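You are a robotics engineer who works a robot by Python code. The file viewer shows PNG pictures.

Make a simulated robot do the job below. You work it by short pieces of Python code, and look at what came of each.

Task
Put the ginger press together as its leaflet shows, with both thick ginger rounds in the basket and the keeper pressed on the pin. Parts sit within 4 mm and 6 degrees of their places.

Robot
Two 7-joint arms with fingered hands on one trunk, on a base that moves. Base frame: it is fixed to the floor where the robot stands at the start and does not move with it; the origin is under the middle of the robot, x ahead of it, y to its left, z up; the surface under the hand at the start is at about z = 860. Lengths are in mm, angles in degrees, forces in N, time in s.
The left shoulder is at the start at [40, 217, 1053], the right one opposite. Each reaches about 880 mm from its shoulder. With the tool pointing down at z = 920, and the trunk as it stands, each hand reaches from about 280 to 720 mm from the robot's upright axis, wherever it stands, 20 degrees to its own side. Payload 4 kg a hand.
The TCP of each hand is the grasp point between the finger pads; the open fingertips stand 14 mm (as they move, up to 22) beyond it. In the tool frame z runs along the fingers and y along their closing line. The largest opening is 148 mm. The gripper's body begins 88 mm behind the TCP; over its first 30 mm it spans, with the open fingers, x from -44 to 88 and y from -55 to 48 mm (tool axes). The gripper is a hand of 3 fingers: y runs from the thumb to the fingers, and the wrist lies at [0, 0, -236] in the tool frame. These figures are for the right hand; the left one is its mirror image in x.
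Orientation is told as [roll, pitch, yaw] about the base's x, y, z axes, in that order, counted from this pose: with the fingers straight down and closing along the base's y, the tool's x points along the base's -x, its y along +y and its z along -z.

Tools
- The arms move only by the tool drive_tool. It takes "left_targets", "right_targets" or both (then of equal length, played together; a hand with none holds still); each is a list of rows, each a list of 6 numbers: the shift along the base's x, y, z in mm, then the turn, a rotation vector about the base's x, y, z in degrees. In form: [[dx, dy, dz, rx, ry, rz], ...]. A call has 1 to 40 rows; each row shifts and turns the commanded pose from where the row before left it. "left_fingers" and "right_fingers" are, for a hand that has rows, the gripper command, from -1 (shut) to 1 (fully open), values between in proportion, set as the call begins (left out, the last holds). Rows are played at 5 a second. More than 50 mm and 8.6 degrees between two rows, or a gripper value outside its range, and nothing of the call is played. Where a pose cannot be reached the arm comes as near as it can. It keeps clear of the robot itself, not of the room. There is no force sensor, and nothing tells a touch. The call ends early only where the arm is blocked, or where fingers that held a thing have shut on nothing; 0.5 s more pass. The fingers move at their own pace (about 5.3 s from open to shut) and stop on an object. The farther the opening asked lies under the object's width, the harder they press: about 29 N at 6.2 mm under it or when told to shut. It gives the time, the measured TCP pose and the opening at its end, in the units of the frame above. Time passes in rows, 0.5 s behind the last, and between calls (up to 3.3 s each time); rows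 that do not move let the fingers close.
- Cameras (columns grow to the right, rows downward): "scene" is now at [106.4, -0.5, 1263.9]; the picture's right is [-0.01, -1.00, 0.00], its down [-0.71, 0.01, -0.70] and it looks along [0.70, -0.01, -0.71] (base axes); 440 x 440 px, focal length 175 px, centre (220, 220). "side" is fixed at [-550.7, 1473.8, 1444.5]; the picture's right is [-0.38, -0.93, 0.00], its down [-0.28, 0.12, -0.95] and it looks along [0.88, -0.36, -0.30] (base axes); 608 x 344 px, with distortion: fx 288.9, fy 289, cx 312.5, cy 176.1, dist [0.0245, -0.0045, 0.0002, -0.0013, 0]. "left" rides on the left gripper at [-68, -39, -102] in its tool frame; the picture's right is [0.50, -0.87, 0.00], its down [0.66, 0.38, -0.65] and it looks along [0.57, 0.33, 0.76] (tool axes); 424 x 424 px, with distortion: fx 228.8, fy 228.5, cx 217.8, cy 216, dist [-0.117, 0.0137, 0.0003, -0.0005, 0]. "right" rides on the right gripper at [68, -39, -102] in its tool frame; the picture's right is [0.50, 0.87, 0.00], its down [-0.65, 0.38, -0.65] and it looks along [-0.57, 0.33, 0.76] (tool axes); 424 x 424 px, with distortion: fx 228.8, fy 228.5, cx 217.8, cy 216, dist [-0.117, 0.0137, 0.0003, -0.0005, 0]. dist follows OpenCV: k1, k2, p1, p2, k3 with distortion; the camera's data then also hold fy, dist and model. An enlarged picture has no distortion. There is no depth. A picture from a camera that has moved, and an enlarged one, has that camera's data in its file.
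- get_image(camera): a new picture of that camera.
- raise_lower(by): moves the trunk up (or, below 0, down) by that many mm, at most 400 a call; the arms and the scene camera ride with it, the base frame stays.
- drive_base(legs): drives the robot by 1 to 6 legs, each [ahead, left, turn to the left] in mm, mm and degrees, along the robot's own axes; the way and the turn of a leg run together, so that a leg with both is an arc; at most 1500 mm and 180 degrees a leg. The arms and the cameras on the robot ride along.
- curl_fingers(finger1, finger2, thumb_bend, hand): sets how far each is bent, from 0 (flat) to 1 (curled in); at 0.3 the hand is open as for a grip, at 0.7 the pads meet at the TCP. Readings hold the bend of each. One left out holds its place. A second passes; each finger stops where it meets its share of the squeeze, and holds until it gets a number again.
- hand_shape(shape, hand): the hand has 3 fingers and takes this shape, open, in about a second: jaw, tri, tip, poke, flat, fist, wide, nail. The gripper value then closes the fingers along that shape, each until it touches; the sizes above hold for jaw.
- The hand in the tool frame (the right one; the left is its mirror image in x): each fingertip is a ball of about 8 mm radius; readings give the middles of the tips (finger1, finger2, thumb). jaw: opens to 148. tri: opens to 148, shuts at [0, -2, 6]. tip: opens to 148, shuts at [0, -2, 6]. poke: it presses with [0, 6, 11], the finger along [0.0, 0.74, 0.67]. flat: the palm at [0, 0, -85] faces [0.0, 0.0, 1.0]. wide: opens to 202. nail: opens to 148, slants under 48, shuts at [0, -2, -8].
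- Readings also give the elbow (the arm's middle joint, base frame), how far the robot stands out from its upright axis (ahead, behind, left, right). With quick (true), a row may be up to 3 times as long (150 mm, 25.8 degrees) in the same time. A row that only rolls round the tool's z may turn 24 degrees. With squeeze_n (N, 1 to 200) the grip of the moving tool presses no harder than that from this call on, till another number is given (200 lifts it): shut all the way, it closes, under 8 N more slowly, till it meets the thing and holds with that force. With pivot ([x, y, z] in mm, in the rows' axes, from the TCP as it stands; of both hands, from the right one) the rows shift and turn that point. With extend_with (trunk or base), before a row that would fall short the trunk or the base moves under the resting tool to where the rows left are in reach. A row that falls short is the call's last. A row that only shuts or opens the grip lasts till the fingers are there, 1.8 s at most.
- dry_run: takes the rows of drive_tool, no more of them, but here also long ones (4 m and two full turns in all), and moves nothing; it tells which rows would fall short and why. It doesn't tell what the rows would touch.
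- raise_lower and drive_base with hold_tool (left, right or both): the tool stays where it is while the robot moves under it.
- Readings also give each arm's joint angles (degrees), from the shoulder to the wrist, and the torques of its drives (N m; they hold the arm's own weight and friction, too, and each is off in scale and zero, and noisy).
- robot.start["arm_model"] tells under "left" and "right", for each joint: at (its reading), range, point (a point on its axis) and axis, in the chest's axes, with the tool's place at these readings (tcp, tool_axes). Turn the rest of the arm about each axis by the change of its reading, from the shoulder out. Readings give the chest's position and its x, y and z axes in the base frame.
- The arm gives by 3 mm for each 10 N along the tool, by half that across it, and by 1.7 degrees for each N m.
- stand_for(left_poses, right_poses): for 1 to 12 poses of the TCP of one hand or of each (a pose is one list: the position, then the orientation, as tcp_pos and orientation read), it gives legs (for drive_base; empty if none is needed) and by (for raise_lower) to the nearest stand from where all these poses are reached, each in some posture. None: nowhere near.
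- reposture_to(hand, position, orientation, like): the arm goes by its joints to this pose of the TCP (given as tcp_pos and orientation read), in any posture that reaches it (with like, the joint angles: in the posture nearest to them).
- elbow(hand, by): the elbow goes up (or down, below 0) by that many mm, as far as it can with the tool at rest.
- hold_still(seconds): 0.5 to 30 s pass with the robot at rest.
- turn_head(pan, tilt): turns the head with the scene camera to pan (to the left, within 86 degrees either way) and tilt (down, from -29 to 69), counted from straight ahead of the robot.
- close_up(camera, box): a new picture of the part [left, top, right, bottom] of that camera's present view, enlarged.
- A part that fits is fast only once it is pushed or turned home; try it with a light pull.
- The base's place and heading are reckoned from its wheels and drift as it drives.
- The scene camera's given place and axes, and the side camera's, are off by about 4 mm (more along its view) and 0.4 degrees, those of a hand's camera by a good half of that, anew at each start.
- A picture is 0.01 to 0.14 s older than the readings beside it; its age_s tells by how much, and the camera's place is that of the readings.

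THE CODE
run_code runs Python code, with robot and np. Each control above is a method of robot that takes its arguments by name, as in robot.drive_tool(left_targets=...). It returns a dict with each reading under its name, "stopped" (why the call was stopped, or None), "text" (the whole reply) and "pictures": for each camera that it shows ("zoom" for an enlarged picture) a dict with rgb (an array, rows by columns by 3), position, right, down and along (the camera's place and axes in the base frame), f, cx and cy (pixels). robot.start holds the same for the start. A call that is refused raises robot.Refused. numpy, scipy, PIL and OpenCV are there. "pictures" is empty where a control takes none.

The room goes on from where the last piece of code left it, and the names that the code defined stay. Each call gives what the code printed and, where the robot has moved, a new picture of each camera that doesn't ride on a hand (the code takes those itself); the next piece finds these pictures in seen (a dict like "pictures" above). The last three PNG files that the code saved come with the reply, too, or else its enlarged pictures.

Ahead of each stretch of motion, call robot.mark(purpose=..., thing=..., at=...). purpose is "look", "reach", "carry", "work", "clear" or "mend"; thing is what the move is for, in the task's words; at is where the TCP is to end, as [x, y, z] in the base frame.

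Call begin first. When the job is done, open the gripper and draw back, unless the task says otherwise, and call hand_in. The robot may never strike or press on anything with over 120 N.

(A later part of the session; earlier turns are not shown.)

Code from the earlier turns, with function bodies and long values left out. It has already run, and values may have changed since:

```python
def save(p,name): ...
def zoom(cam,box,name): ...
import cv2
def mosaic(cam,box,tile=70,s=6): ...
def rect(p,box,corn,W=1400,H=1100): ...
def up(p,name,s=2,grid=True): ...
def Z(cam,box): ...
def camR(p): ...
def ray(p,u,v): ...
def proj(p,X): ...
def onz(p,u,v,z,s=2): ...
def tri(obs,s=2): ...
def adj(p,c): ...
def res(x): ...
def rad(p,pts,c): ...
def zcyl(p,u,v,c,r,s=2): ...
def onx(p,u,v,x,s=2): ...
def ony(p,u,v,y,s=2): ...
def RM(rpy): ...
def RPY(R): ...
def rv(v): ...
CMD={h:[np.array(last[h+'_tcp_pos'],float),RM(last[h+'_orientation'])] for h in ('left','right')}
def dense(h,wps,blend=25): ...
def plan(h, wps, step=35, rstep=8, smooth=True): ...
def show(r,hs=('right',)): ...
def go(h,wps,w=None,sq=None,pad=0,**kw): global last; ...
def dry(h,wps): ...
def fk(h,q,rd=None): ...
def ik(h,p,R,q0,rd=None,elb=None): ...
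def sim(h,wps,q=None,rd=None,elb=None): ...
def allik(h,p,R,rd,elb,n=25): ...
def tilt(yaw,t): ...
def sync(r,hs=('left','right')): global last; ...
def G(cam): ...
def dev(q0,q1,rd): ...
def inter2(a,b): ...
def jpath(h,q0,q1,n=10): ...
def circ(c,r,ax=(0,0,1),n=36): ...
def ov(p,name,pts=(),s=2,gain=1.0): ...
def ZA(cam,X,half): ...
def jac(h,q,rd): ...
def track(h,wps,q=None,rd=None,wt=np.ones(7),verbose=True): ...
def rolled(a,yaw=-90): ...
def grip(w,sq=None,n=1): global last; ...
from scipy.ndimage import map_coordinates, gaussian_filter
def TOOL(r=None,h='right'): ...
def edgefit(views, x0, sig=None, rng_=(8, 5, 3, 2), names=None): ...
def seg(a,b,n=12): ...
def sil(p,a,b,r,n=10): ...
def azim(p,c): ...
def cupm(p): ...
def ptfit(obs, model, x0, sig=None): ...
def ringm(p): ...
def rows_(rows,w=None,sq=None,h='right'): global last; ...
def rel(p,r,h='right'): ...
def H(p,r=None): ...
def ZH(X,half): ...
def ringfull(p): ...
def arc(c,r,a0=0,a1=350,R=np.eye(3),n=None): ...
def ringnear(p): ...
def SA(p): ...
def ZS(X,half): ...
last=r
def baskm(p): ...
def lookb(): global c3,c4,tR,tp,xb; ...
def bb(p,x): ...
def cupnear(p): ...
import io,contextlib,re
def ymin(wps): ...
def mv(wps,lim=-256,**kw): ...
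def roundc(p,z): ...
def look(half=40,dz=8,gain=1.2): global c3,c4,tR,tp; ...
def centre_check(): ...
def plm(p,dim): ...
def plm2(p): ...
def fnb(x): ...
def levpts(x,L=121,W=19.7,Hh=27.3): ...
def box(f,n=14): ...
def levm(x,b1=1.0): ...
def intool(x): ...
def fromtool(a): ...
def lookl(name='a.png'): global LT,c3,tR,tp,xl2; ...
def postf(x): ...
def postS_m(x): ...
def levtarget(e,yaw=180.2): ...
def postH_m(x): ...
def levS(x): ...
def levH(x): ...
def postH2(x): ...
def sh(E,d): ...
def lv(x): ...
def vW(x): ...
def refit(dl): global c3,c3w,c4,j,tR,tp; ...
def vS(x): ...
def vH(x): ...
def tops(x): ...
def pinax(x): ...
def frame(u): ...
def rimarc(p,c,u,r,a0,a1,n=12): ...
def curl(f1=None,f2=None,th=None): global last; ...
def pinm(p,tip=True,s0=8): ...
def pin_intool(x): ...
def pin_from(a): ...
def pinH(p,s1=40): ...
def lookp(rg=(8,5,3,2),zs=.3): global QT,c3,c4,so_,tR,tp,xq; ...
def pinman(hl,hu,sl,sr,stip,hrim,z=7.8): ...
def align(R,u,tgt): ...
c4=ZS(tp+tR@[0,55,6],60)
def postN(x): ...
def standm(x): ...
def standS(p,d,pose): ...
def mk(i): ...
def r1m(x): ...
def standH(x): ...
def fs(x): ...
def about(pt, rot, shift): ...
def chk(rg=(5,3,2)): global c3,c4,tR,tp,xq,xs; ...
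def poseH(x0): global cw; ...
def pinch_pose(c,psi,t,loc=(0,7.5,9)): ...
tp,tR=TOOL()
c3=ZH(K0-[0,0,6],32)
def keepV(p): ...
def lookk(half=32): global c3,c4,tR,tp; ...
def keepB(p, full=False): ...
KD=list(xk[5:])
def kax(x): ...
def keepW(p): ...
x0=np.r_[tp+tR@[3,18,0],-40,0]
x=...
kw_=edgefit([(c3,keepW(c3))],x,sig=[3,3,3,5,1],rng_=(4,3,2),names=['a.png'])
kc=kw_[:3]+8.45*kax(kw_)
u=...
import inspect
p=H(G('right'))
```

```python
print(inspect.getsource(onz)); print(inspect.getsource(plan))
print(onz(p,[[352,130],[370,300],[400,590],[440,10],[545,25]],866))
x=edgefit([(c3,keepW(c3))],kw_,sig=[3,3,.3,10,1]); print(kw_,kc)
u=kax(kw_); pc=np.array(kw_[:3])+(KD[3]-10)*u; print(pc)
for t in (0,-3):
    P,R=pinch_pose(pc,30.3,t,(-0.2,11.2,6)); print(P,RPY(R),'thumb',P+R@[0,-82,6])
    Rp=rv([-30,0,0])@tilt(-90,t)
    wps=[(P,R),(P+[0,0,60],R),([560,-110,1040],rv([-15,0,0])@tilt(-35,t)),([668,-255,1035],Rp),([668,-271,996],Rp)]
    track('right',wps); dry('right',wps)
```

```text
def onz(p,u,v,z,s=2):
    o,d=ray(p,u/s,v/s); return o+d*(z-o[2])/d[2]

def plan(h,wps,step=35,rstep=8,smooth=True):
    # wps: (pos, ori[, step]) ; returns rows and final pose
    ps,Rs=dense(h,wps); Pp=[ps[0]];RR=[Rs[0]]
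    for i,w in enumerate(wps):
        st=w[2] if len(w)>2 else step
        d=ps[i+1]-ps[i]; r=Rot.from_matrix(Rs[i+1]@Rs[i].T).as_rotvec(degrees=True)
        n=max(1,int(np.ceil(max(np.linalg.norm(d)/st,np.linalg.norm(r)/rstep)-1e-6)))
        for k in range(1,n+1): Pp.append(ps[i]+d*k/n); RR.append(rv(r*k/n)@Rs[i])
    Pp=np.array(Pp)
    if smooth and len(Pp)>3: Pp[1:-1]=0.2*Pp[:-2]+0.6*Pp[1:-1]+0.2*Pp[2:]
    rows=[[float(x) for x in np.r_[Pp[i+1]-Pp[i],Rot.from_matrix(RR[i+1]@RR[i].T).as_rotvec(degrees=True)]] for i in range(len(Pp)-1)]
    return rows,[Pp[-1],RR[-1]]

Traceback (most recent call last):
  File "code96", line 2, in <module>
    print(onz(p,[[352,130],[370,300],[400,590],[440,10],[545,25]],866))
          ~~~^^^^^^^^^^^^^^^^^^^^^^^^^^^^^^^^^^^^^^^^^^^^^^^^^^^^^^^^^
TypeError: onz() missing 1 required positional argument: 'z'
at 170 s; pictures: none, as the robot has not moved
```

```python
for uv in [[352,130],[370,300],[400,590],[440,10],[545,25]]: print(onz(p,*uv,866))
x=edgefit([(c3,keepW(c3))],np.array(kw_),sig=[3,3,.3,10,1]); print(kw_,kc)
u=kax(kw_); pc=np.array(kw_[:3])+(KD[3]-10)*u; print(pc)
for t in (0,-3):
    P,R=pinch_pose(pc,30.3,t,(-0.2,11.2,6)); print(P,RPY(R),'thumb',P+R@[0,-82,6])
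    Rp=rv([-30,0,0])@tilt(-90,t)
    wps=[(P,R),(P+[0,0,60],R),([560,-110,1040],rv([-15,0,0])@tilt(-35,t)),([668,-255,1035],Rp),([668,-271,996],Rp)]
    track('right',wps); dry('right',wps)
```

```text
[542.85 -99.28 866.  ]
[541.17  -3.34 866.  ]
[542.15 123.13 866.  ]
[ 473.26 -107.89  866.  ]
[432.18 -54.8  866.  ]
fit [468.95  72.66 875.42 -59.62   0.23] med res 0.11 n 103
[468.98  72.65 875.43 -59.74   0.24] [473.24  65.35 875.47]
[472.42  66.74 875.46]
[477.9   56.97 881.46] [ 0.   0.  30.3] thumb [519.27 -13.83 875.46]
[478.  57. 881.] [ 0.  0. 30.] q [ 81.  57. -97. 110. 107. -92. -27.] elbow [ 341. -177. 1183.] min y -177
[478.  57. 941.] [ 0.  0. 30.] q [ 89.  59. -97. 112. 117. -99. -24.] elbow [ 339. -183. 1215.] min y -183
[ 560. -110. 1040.] [-12.  -9. -34.] q [ 108.   61. -109.   88.  127. -119.   22.] elbow [ 322. -195. 1277.] min y -201
[ 668. -255. 1035.] [ -0. -30. -90.] q [  98.   44. -111.   33.  109. -105.   35.] elbow [ 391. -107. 1250.] min y -194
[ 668. -271.  996.] [ -0. -30. -90.] q [  92.   43. -111.   27.  107.  -98.   29.] elbow [ 395. -101. 1225.] min y -106
every row is in reach
right fingertips at the last pose, as now bent (base frame): [[680.0, -257.0, 980.0], [680.0, -294.0, 1001.0], [643.0, -275.0, 990.0]]
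[478.05  56.72 880.87] [ 3.   0.  30.3] thumb [519.21 -13.72 870.58]
[478.  57. 881.] [ 3.  0. 30.] q [ 80.  58. -96. 108. 109. -91. -31.] elbow [ 336. -182. 1181.] min y -182
[478.  57. 941.] [ 3.  0. 30.] q [ 88.  60. -96. 111. 118. -98. -27.] elbow [ 335. -187. 1212.] min y -187
[ 560. -110. 1040.] [ -9.  -9. -34.] q [ 107.   63. -107.   89.  126. -117.   21.] elbow [ 314. -204. 1271.] min y -208
[ 668. -255. 1035.] [  3. -30. -90.] q [  99.   48. -109.   42.  106. -103.   38.] elbow [ 377. -130. 1253.] min y -203
[ 668. -271.  996.] [  3. -30. -90.] q [  94.   48. -109.   38.  103.  -97.   34.] elbow [ 379. -129. 1231.] min y -131
every row is in reach
right fingertips at the last pose, as now bent (base frame): [[680.0, -257.0, 980.0], [680.0, -293.0, 1001.0], [643.0, -276.0, 989.0]]
at 170 s; pictures: scene, side
```

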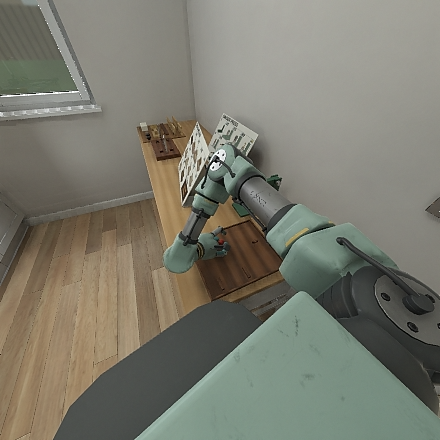

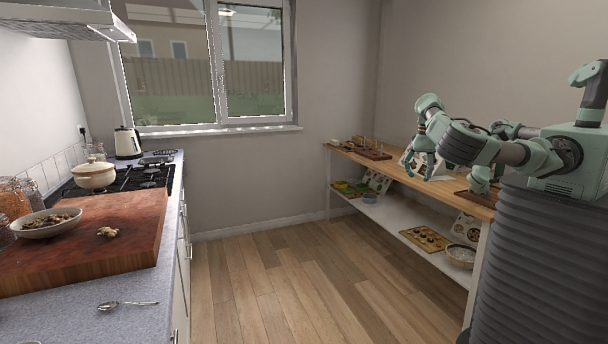

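```python
off=np.array([0.5,1.3,0.2])  # cmd - meas
P,R=pinch_pose(pc,30.3,0,(-0.2,11.2,6)); P=P+off+[0,0,2.0]
robot.mark(purpose='reach',thing='keeper',at=[float(v) for v in P])
curl(0.585,0.585,0.3)
loc=np.array([0,11.2,6.]); a0=CMD['right'][0]+CMD['right'][1]@loc; a1=P+R@loc
wps=[]
for k in range(1,11):
    s=k/10; Rk=tilt(30+.3*s,60*(1-s)); wps.append((a0+(a1-a0)*s+[0,0,3*np.sin(np.pi*s)]-Rk@loc,Rk))
mv(wps,sq=24)
print(last['right_bend'],last['right_fingertips'])
lookk(32)
x=edgefit([(c3,keepW(c3))],np.array(kw_),sig=[3,3,.3,10,1],names=['c.png'])
```

```text
t 171.5 None bend [0.58, 0.58, 0.48] tips [[26.3, 15.4, 5.7], [-25.5, 14.7, 6.2], [-0.5, -61.2, 8.6]] w 65.4
t 174.1 stopped None
right tcp [480.1, 56.0, 883.8] [0.0, 0.1, 30.2] cmd [478.4   58.27 883.66] [ 0.   0.  30.3] w 89.4 bend [0.58, 0.58, 0.3]
  tips [[26.3, 15.4, 5.7], [-25.5, 14.7, 6.2], [-0.8, -85.8, 5.3]] 
  q [81.2, 57.8, -97.8, 110.4, 107.6, -92.6, -26.4] tq [14.29, 2.15, 5.72, 1.29, -0.11, 0.03, -0.08] elbow [341.5, -178.5, 1186.0]
  chest [-14.3, 265.5, 1222.0]
  meas-cmd [ 1.7  -2.27  0.14] pred min y -177.0 pred q [ 81.  57. -97. 110. 108. -93. -27.]
[0.58, 0.58, 0.3] [[26.3, 15.4, 5.7], [-25.5, 14.7, 6.2], [-0.8, -85.8, 5.3]]
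fit [469.63  72.68 875.94 -56.75   0.15] med res 0.51 n 62
at 174 s; pictures: scene, side, a.png, b.png, c.png
```

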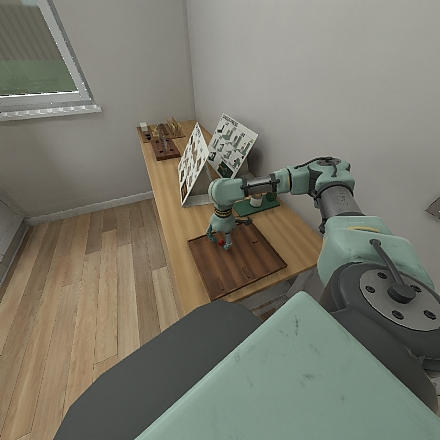

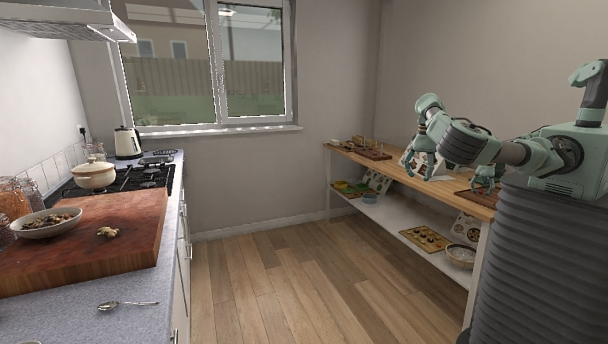

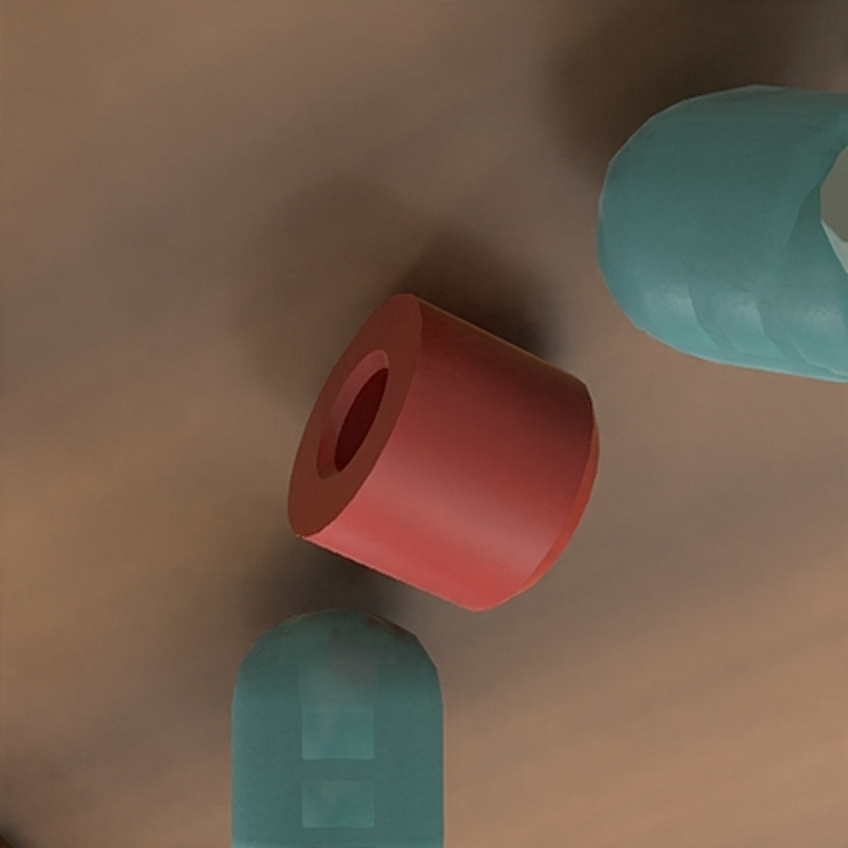

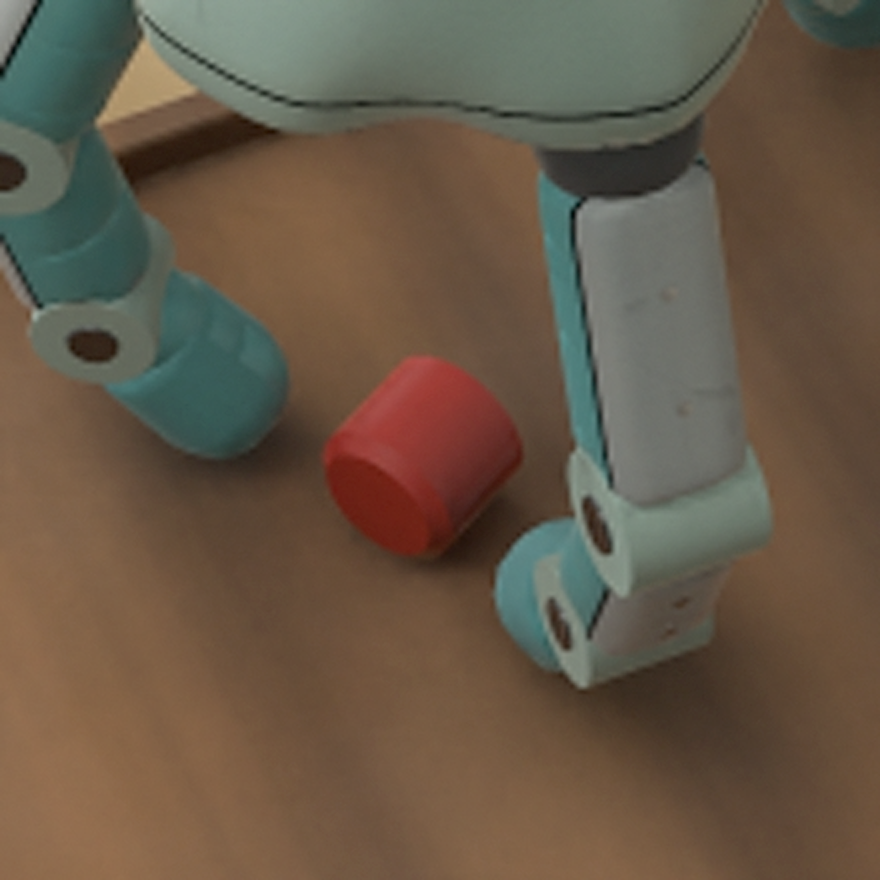

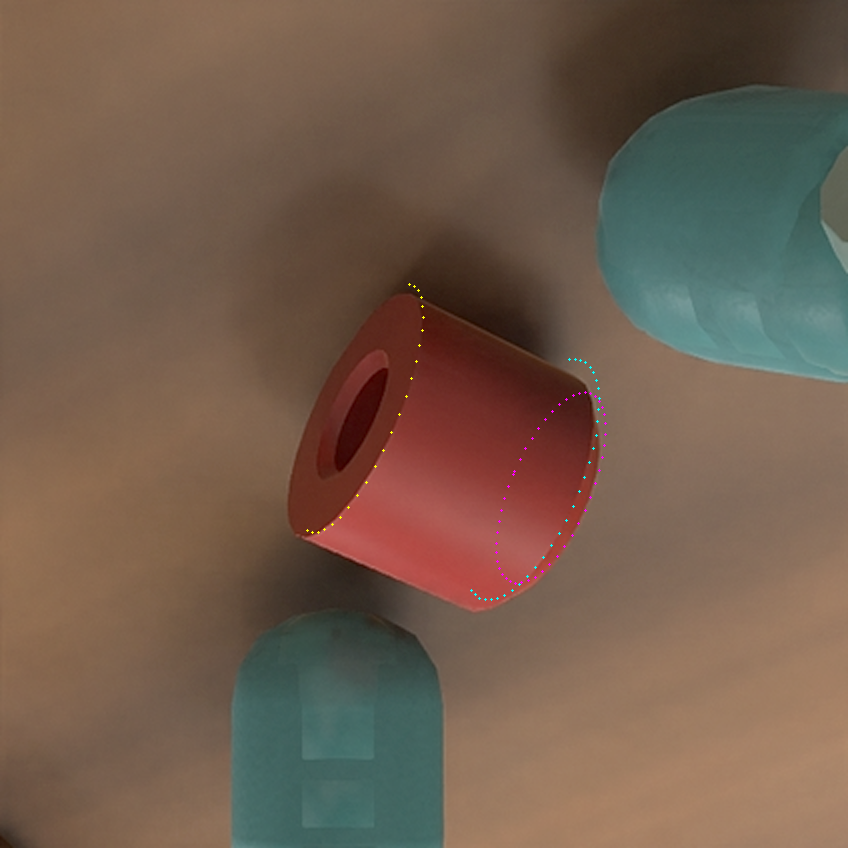

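```python
def kFax(x): return rv([0,0,x[3]])@rv([x[4],0,0])@np.array([0,1.,0])
KH=[5.2]
def keepF(p,side=True):
    def fn(x):  # mouth centre in tool frame, yaw about tool z, pitch about tool x ; u mouth->back
        r,r2,ch,h=KD; c=tp+tR@x[:3]; u=tR@kFax(x); rh=KH[0] if len(x)==5 else x[5]
        E=[rimarc(p,c,u,r,-179,179,60),rimarc(p,c,u,rh,-179,179,30),rimarc(p,c+(h-ch)*u,u,r,-60,60,24)]
        if side: E+=sil(p,c+1*u,c+(h-ch-1)*u,r,12)
        return E
    return fn
m0=tR.T@(np.array(kw_[:3])+KD[3]*kax(kw_)-tp); print(m0)
kf=edgefit([(c3,keepF(c3))],np.r_[m0,0,0,5.2],rng_=(10,6,4,3,2),names=['a.png'])
print('pinch pt',kf[:3]+10*kFax(kf),'world',tp+tR@kf[:3])
xs_=edgefit([(c4,keepW(c4))],np.array(kw_),sig=[3,3,.3,10,1],names=['b.png'])
```

```text
[1.21 3.15 8.3 ]
fit [ 3.45  0.51  2.06 -2.14 -0.57  4.48] med res 0.58 n 82
pinch pt [ 3.83 10.5   1.96] world [476.86  54.7  881.75]
fit [471.23  72.97 875.5  -59.55   0.41] med res 0.26 n 107
at 174 s; pictures: a.png, b.png
```

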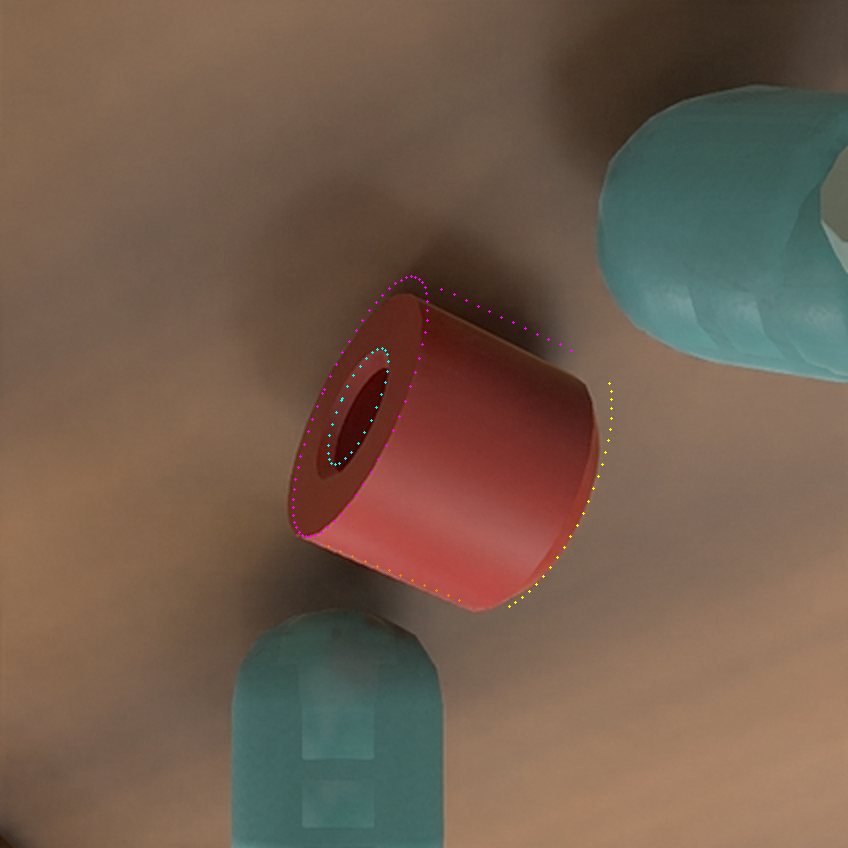

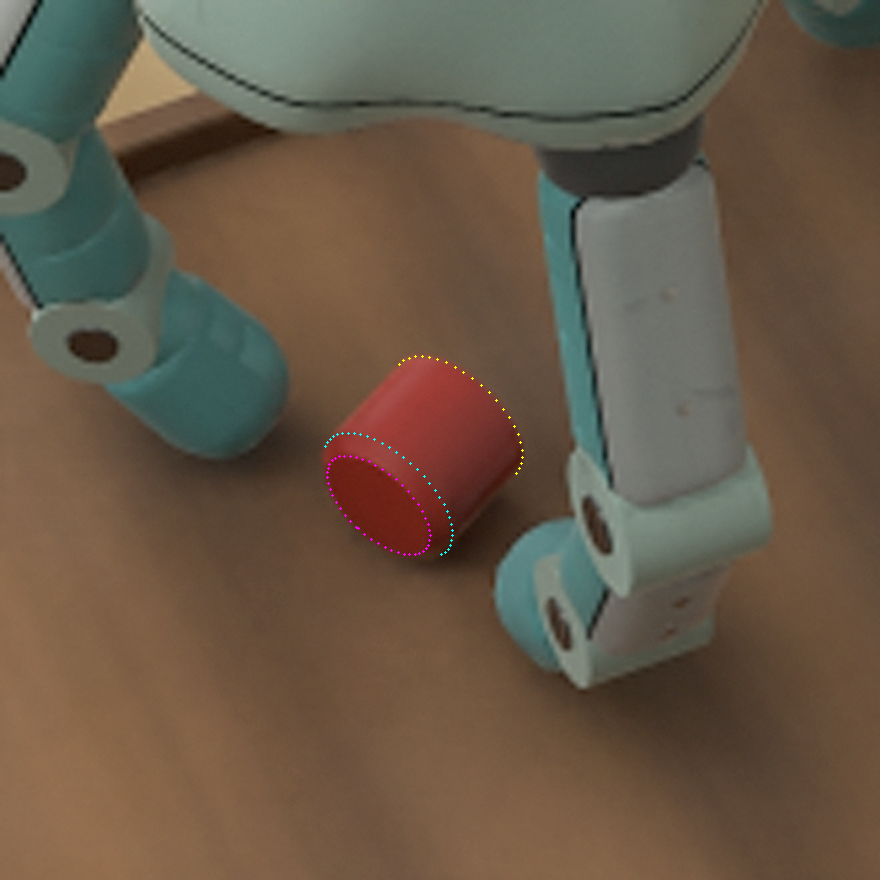

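```python
m0=tR.T@(onz(c3,354,413,875.5)-tp); print(m0)
kf=edgefit([(c3,keepF(c3))],np.r_[m0,0,0,5.0],rng_=(5,3,2,2),names=['a.png'])
print('pinch pt',kf[:3]+10*kFax(kf),'world',tp+tR@kf[:3])
```

```text
[-1.11  3.04  8.3 ]
fit [-0.51  2.5   7.02 -0.3  -0.11  5.32] med res 0.24 n 136
pinch pt [-0.45 12.5   7.  ] world [479.27  58.41 876.78]
at 174 s; pictures: a.png
```

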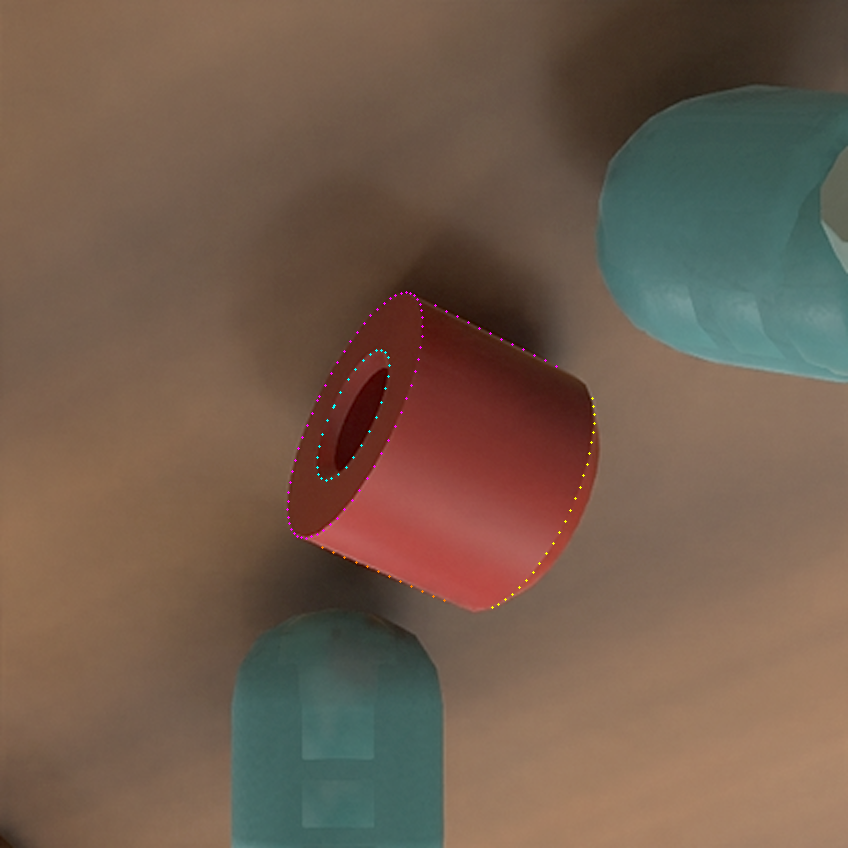

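```python
KH[0]=5.3
rows_([list(tR@[-0.5,1.3,1.3])])
curl(0.68,0.68)
lookk(32)
kf=edgefit([(c3,keepF(c3))],np.r_[kf[:3]-[-0.5,1.3,1.3],0,0],rng_=(6,4,3,2,2),names=['a.png'])
print(last['right_joint torques'],tp)
```

```text
t 174.7 stopped None
right tcp [478.6, 58.2, 883.6] [-0.1, 0.1, 30.2] cmd [478.18  59.65 882.36] [ 0.   0.  30.3] w 89.4 bend [0.58, 0.58, 0.3]
  tips [[26.3, 15.4, 5.7], [-25.5, 14.7, 6.2], [-0.8, -85.8, 5.3]] 
  q [81.1, 57.6, -97.9, 110.6, 107.3, -92.5, -26.0] tq [14.17, 1.22, 5.65, 0.96, -0.11, 0.12, -0.1] elbow [340.6, -178.9, 1185.3]
  chest [-14.3, 265.6, 1222.0]
t 176.0 None bend [0.63, 0.65, 0.3] tips [[16.8, 7.4, 10.2], [-13.8, 6.2, 7.4], [-0.8, -85.8, 5.3]] w 81.4
fit [ 1.52  0.65  3.    1.64 -2.53] med res 0.66 n 66
[12.98, 1.38, 4.35, -0.29, -0.71, -0.18, -0.16] [478.2  58.3 885. ]
at 176 s; pictures: scene, side, b.png, a.png
```

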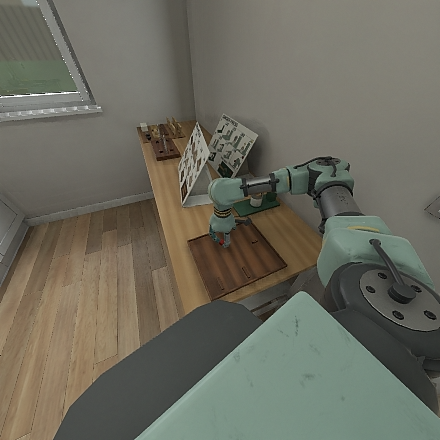

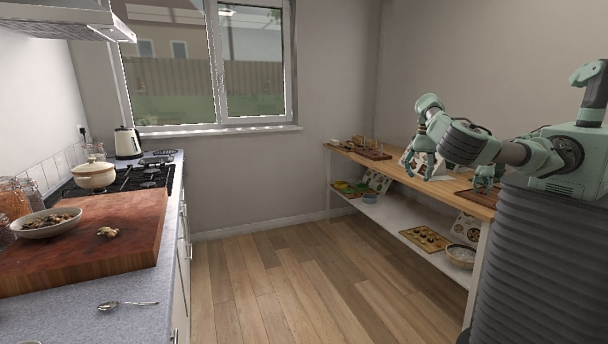

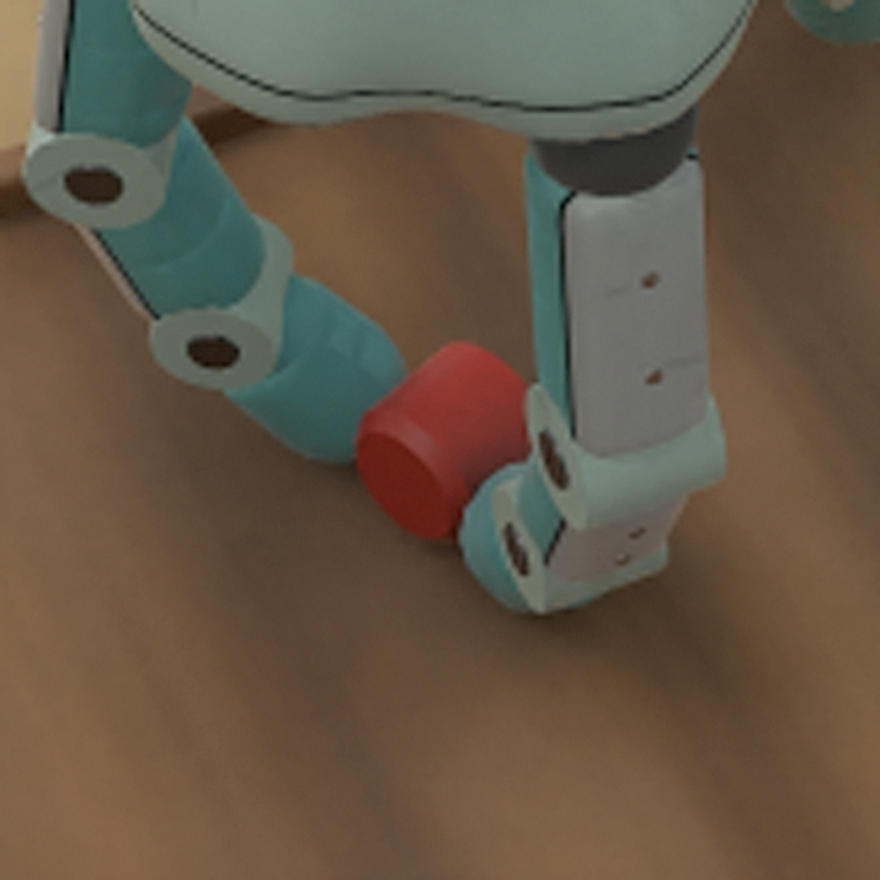

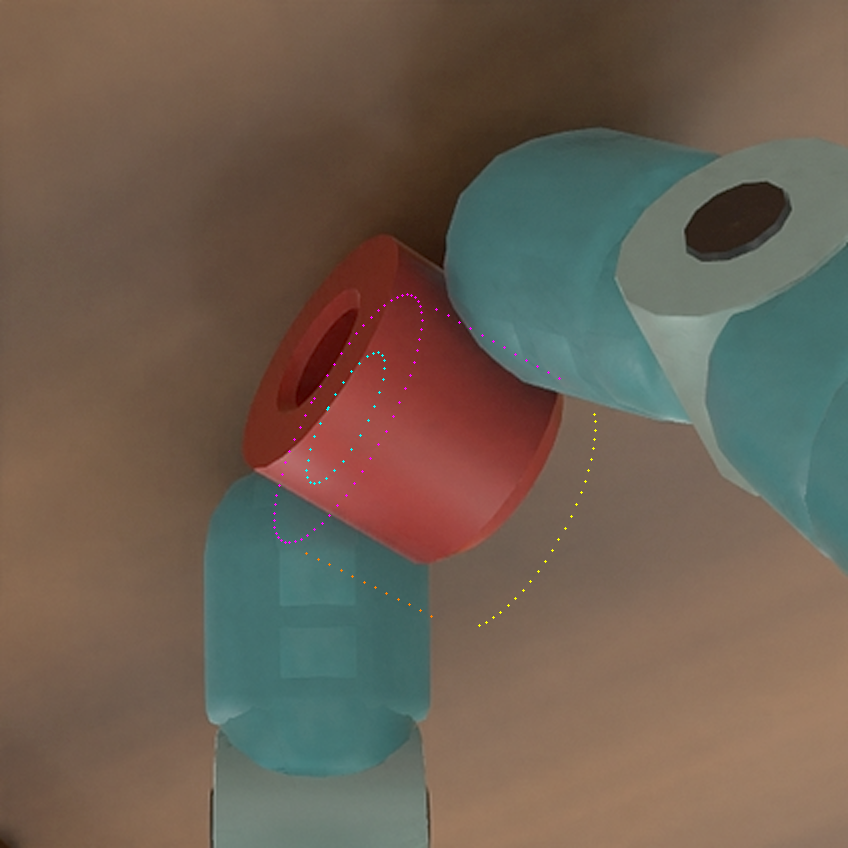

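```python
def ontoolz(p,u,v,z):
    o,d=ray(p,u/2,v/2); o=tR.T@(o-tp); d=tR.T@d; return o+d*(z-o[2])/d[2]
m0=ontoolz(c3,320,350,8.8); print(m0)
kf=edgefit([(c3,keepF(c3))],np.r_[m0,-5,0],rng_=(5,3,2,2),names=['c.png'])
robot.mark(purpose='carry',thing='keeper',at=[672,-271,996])
rows_([[0,0,4],[0,0,8],[0,0,14],[0,0,20]])
lookk(32)
kf=edgefit([(c3,keepF(c3))],kf,rng_=(6,4,3,2,2),names=['a.png'])
```

```text
[ 2.27 -1.89  8.8 ]
fit [ 1.88 -1.6   8.4  -5.04 -1.85] med res 0.92 n 70
t 177.3 stopped None
right tcp [478.1, 57.1, 928.1] [-0.2, 0.2, 30.2] cmd [478.18  59.65 928.36] [ 0.   0.  30.3] w 77.3 bend [0.63, 0.65, 0.3]
  tips [[16.5, 3.5, 11.4], [-13.6, 7.7, 8.7], [-0.8, -85.8, 5.3]] 
  q [87.2, 58.6, -97.5, 112.9, 114.4, -97.9, -23.4] tq [14.86, 0.11, 5.76, 0.56, 0.03, -0.06, -0.1] elbow [339.4, -183.0, 1207.7]
  chest [-14.6, 266.6, 1223.1]
fit [ 3.8  -2.77  4.09 -7.68 -1.8 ] med res 0.48 n 64
at 177 s; pictures: scene, side, c.png, b.png, a.png
```

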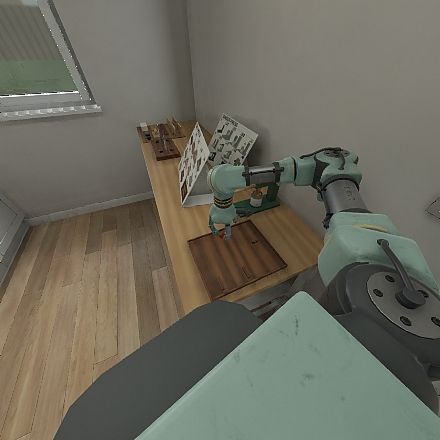

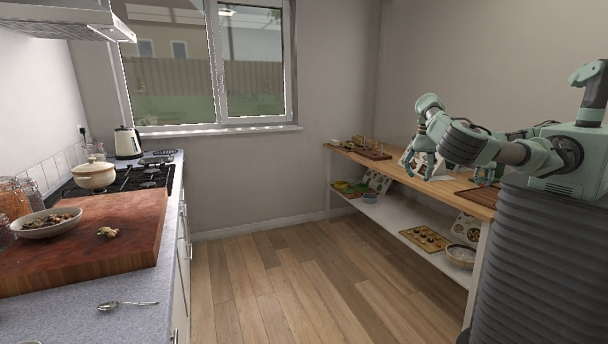

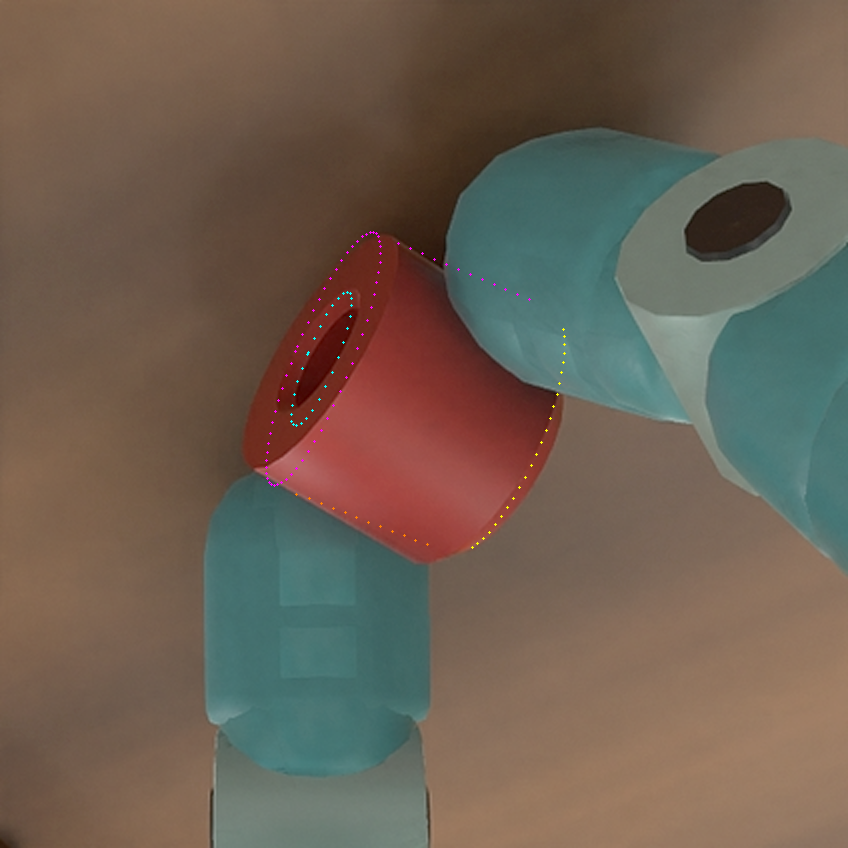

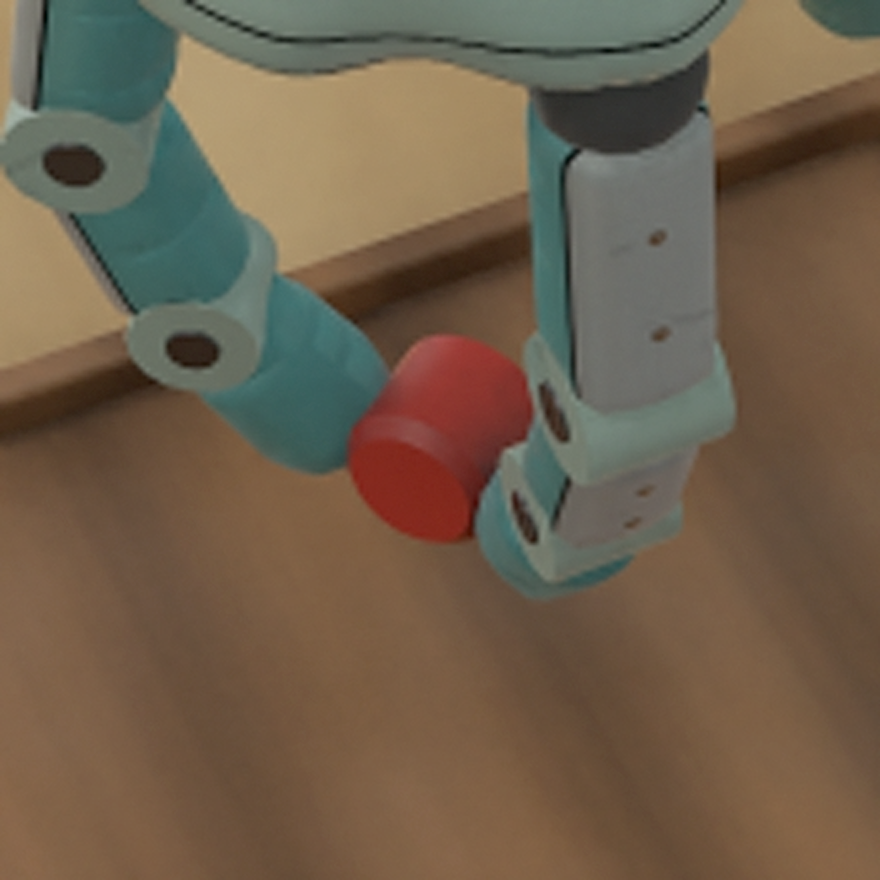

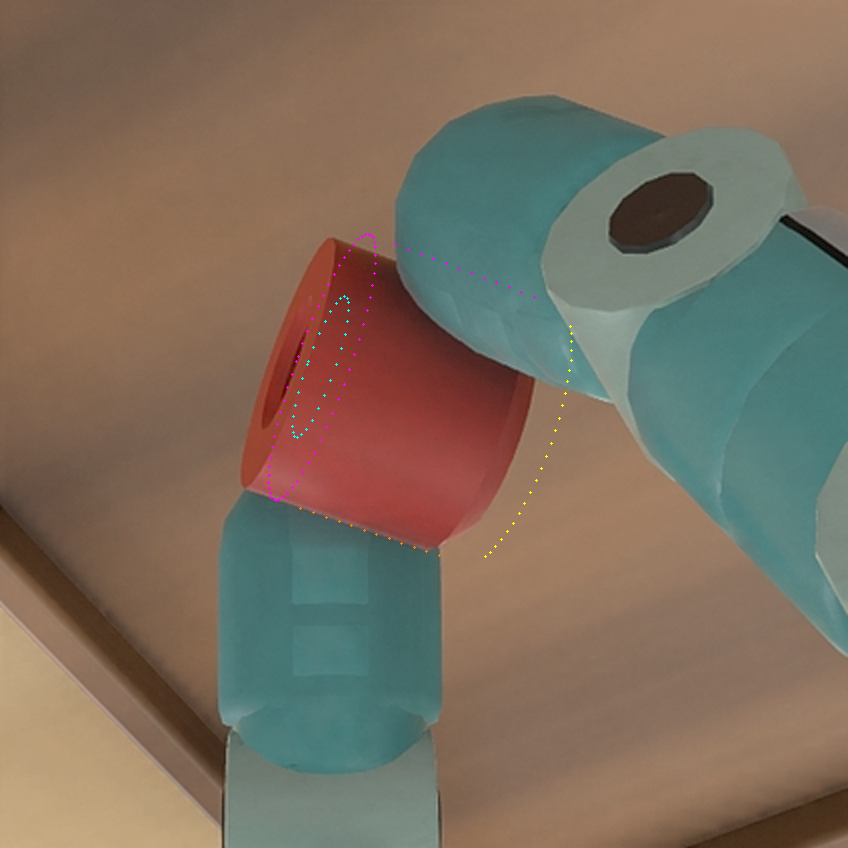

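```python
def redm(p):
    a=p['rgb'].astype(float)+1; return gaussian_filter(a[...,0]/(a[...,1]+a[...,2])*2,0.7)
def tealm(p):
    a=p['rgb'].astype(float)+1; return gaussian_filter(a[...,1]/a[...,0],0.7)>0.97
def kmask(p,x,ss=3):
    r,r2,ch,h=KD; c=tp+tR@x[:3]; u=tR@kFax(x)
    X=np.vstack([rimarc(p,c,u,r,-180,180,49),rimarc(p,c+(h-ch)*u,u,r,-180,180,49),rimarc(p,c+h*u,u,r2,-180,180,49)])
    uv=proj(p,X); hull=cv2.convexHull(((uv-0.5)*16).astype(np.int32)); m=np.zeros(p['rgb'].shape[:2],np.uint8)
    cv2.fillConvexPoly(m,hull,255,cv2.LINE_AA,4); return m/255.
def score_edges(p,fn,x,im):
    s=0;n=0
    for L in fn(x):
        uv=proj(p,L); t=np.gradient(uv,axis=0); t/=np.linalg.norm(t,axis=1)[:,None]; N=np.c_[-t[:,1],t[:,0]]
        v=[np.stack([map_coordinates(im[...,c],[(uv+k*N)[:,1]-.5,(uv+k*N)[:,0]-.5],order=1,mode='nearest') for c in range(3)],-1) for k in(-1,1)]
        s+=np.minimum(np.linalg.norm(v[0]-v[1],axis=1),1.0).sum(); n+=len(uv)
    return s/n
from scipy.optimize import minimize
def kfit(p,x0,name='a.png',occ=None):
    rm=(redm(p)>1.75); W=~(tealm(p)) if occ is None else ~(tealm(p)|occ)
    x0=np.array(x0[:5],float)
    def cost(y): return ((kmask(p,y)-rm)**2*W).sum()+((y[2]-x0[2])/0.3)**2
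    so=minimize(cost,x0,method='Nelder-Mead',options=dict(initial_simplex=np.vstack([x0,x0+np.diag([2,2,1,5,5])]),maxfev=500,xatol=.02,fatol=1))
    im=gaussian_filter(np.sqrt(p['rgb'].astype(float)),(0.8,0.8,0)); best=None
    for da in (-4,0,4):
        for db in (-4,0,4):
            y=so.x.copy(); mid=y[:3]+8*kFax(y); y[3]+=da; y[4]+=db; y[:3]=mid-8*kFax(y)
            with contextlib.redirect_stdout(io.StringIO()): y=edgefit([(p,keepF(p))],y,sig=[3,3,1.5,20,20],rng_=(5,3,2,2))
            sc=score_edges(p,keepF(p),y,im)
            if best is None or sc>best[0]: best=(sc,y)
    print('mask',so.x,'edge',best[1],'score %.2f'%best[0]); 
    if name: ov(p,name,keepF(p)(best[1]),gain=1.3)
    return best[1]
kf=kfit(c3,[1,-3,8.5,-8,0])
c3b=ZH(tp+tR@[0,8,8],32); kf2=kfit(c3b,kf,'c.png')
u=tR@kFax(kf); cb=tp+tR@kf[:3]+KD[3]*u
print('world back',cb,'heading',np.degrees(np.arctan2(-u[1],-u[0])),'elev',np.degrees(np.arcsin(-u[2])))
xs_=edgefit([(c4,keepW(c4))],np.r_[onz(c4,413,490,cb[2]),np.degrees(np.arctan2(-u[1],-u[0])),np.degrees(np.arcsin(-u[2]))],sig=[3,3,.3,10,10],rng_=(5,3,2,2),names=['b.png'])
```

```text
mask [-0.32 -3.2   9.7  -8.86 -2.56] edge [-0.74 -3.07 10.01 -8.77 -3.18] score 0.80
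mask [-0.71 -2.95 10.26 -8.58 -2.23] edge [-0.77 -3.06 10.05 -8.75 -3.16] score 0.80
world back [469.7   67.84 918.98] heading -51.04545919727657 elev -3.009579313182969
fit [470.03  69.11 919.01 -50.72  -2.65] med res 0.25 n 93
at 177 s; pictures: a.png, c.png, b.png
```

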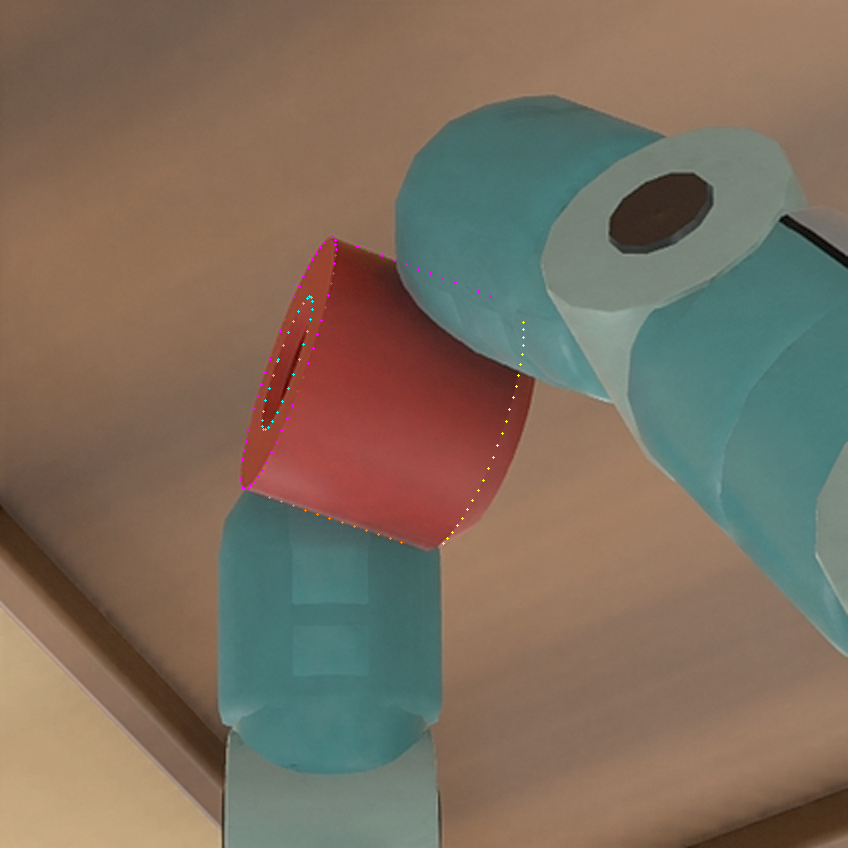

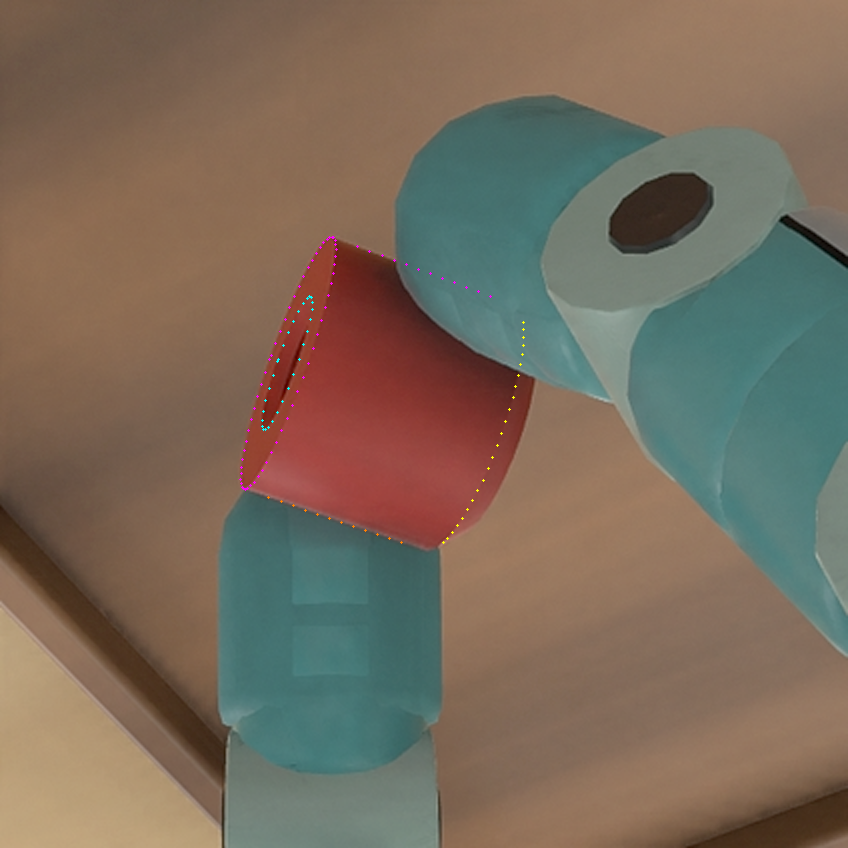

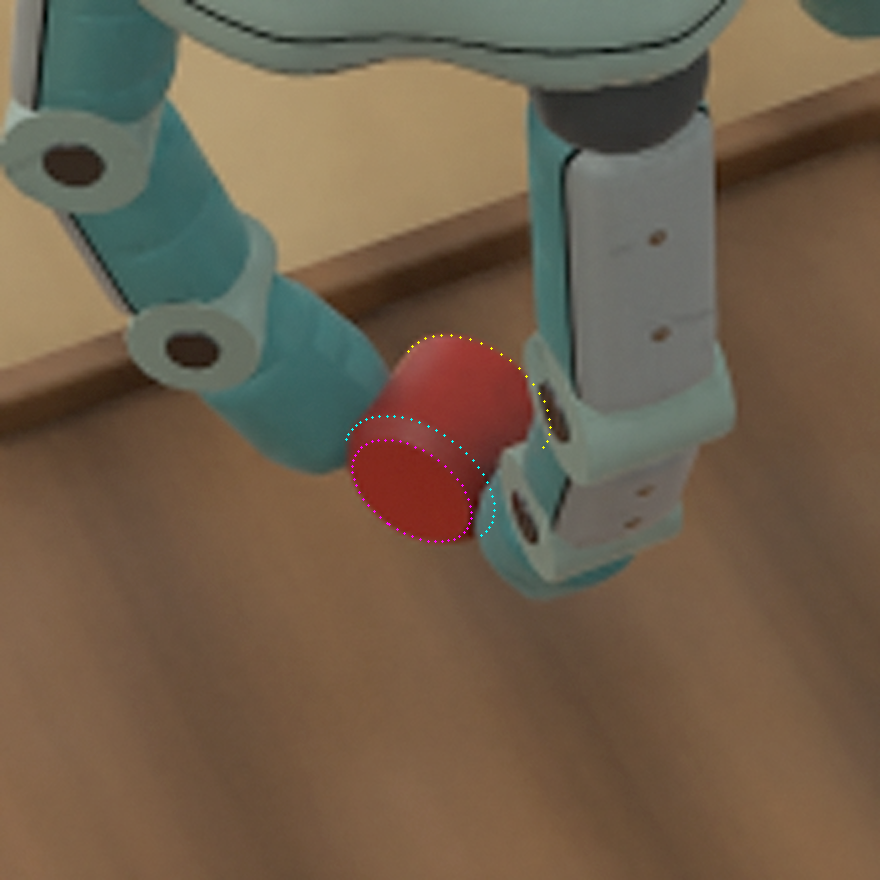

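```python
mv([([484,35,935],tilt(20,0))],sq=13,step=15,rstep=5)
lookk(32)
kf=kfit(c3,[0,-2,9.5,-4,-2])
```

```text
t 178.4 stopped None
right tcp [482.6, 32.4, 934.8] [0.1, -0.1, 20.1] cmd [484.  35. 935.] [ 0.  0. 20.] w 77.1 bend [0.63, 0.64, 0.3]
  tips [[16.3, 3.4, 11.8], [-13.6, 7.7, 8.7], [0.5, -87.1, 4.5]] 
  q [88.4, 61.7, -97.8, 111.4, 115.6, -97.8, -18.1] tq [14.54, 0.94, 5.94, 0.41, -0.01, 0.03, -0.09] elbow [323.7, -198.0, 1213.5]
  chest [-14.6, 266.3, 1223.1]
  meas-cmd [-1.4 -2.6 -0.2] pred min y -193.0 pred q [ 88.  61. -98. 111. 116. -98. -18.]
mask [ -2.58  -2.89  12.07 -11.39  -1.52] edge [ -1.78  -3.56  10.55 -12.71  -3.61] score 0.81
at 178 s; pictures: scene, side, b.png, a.png
```

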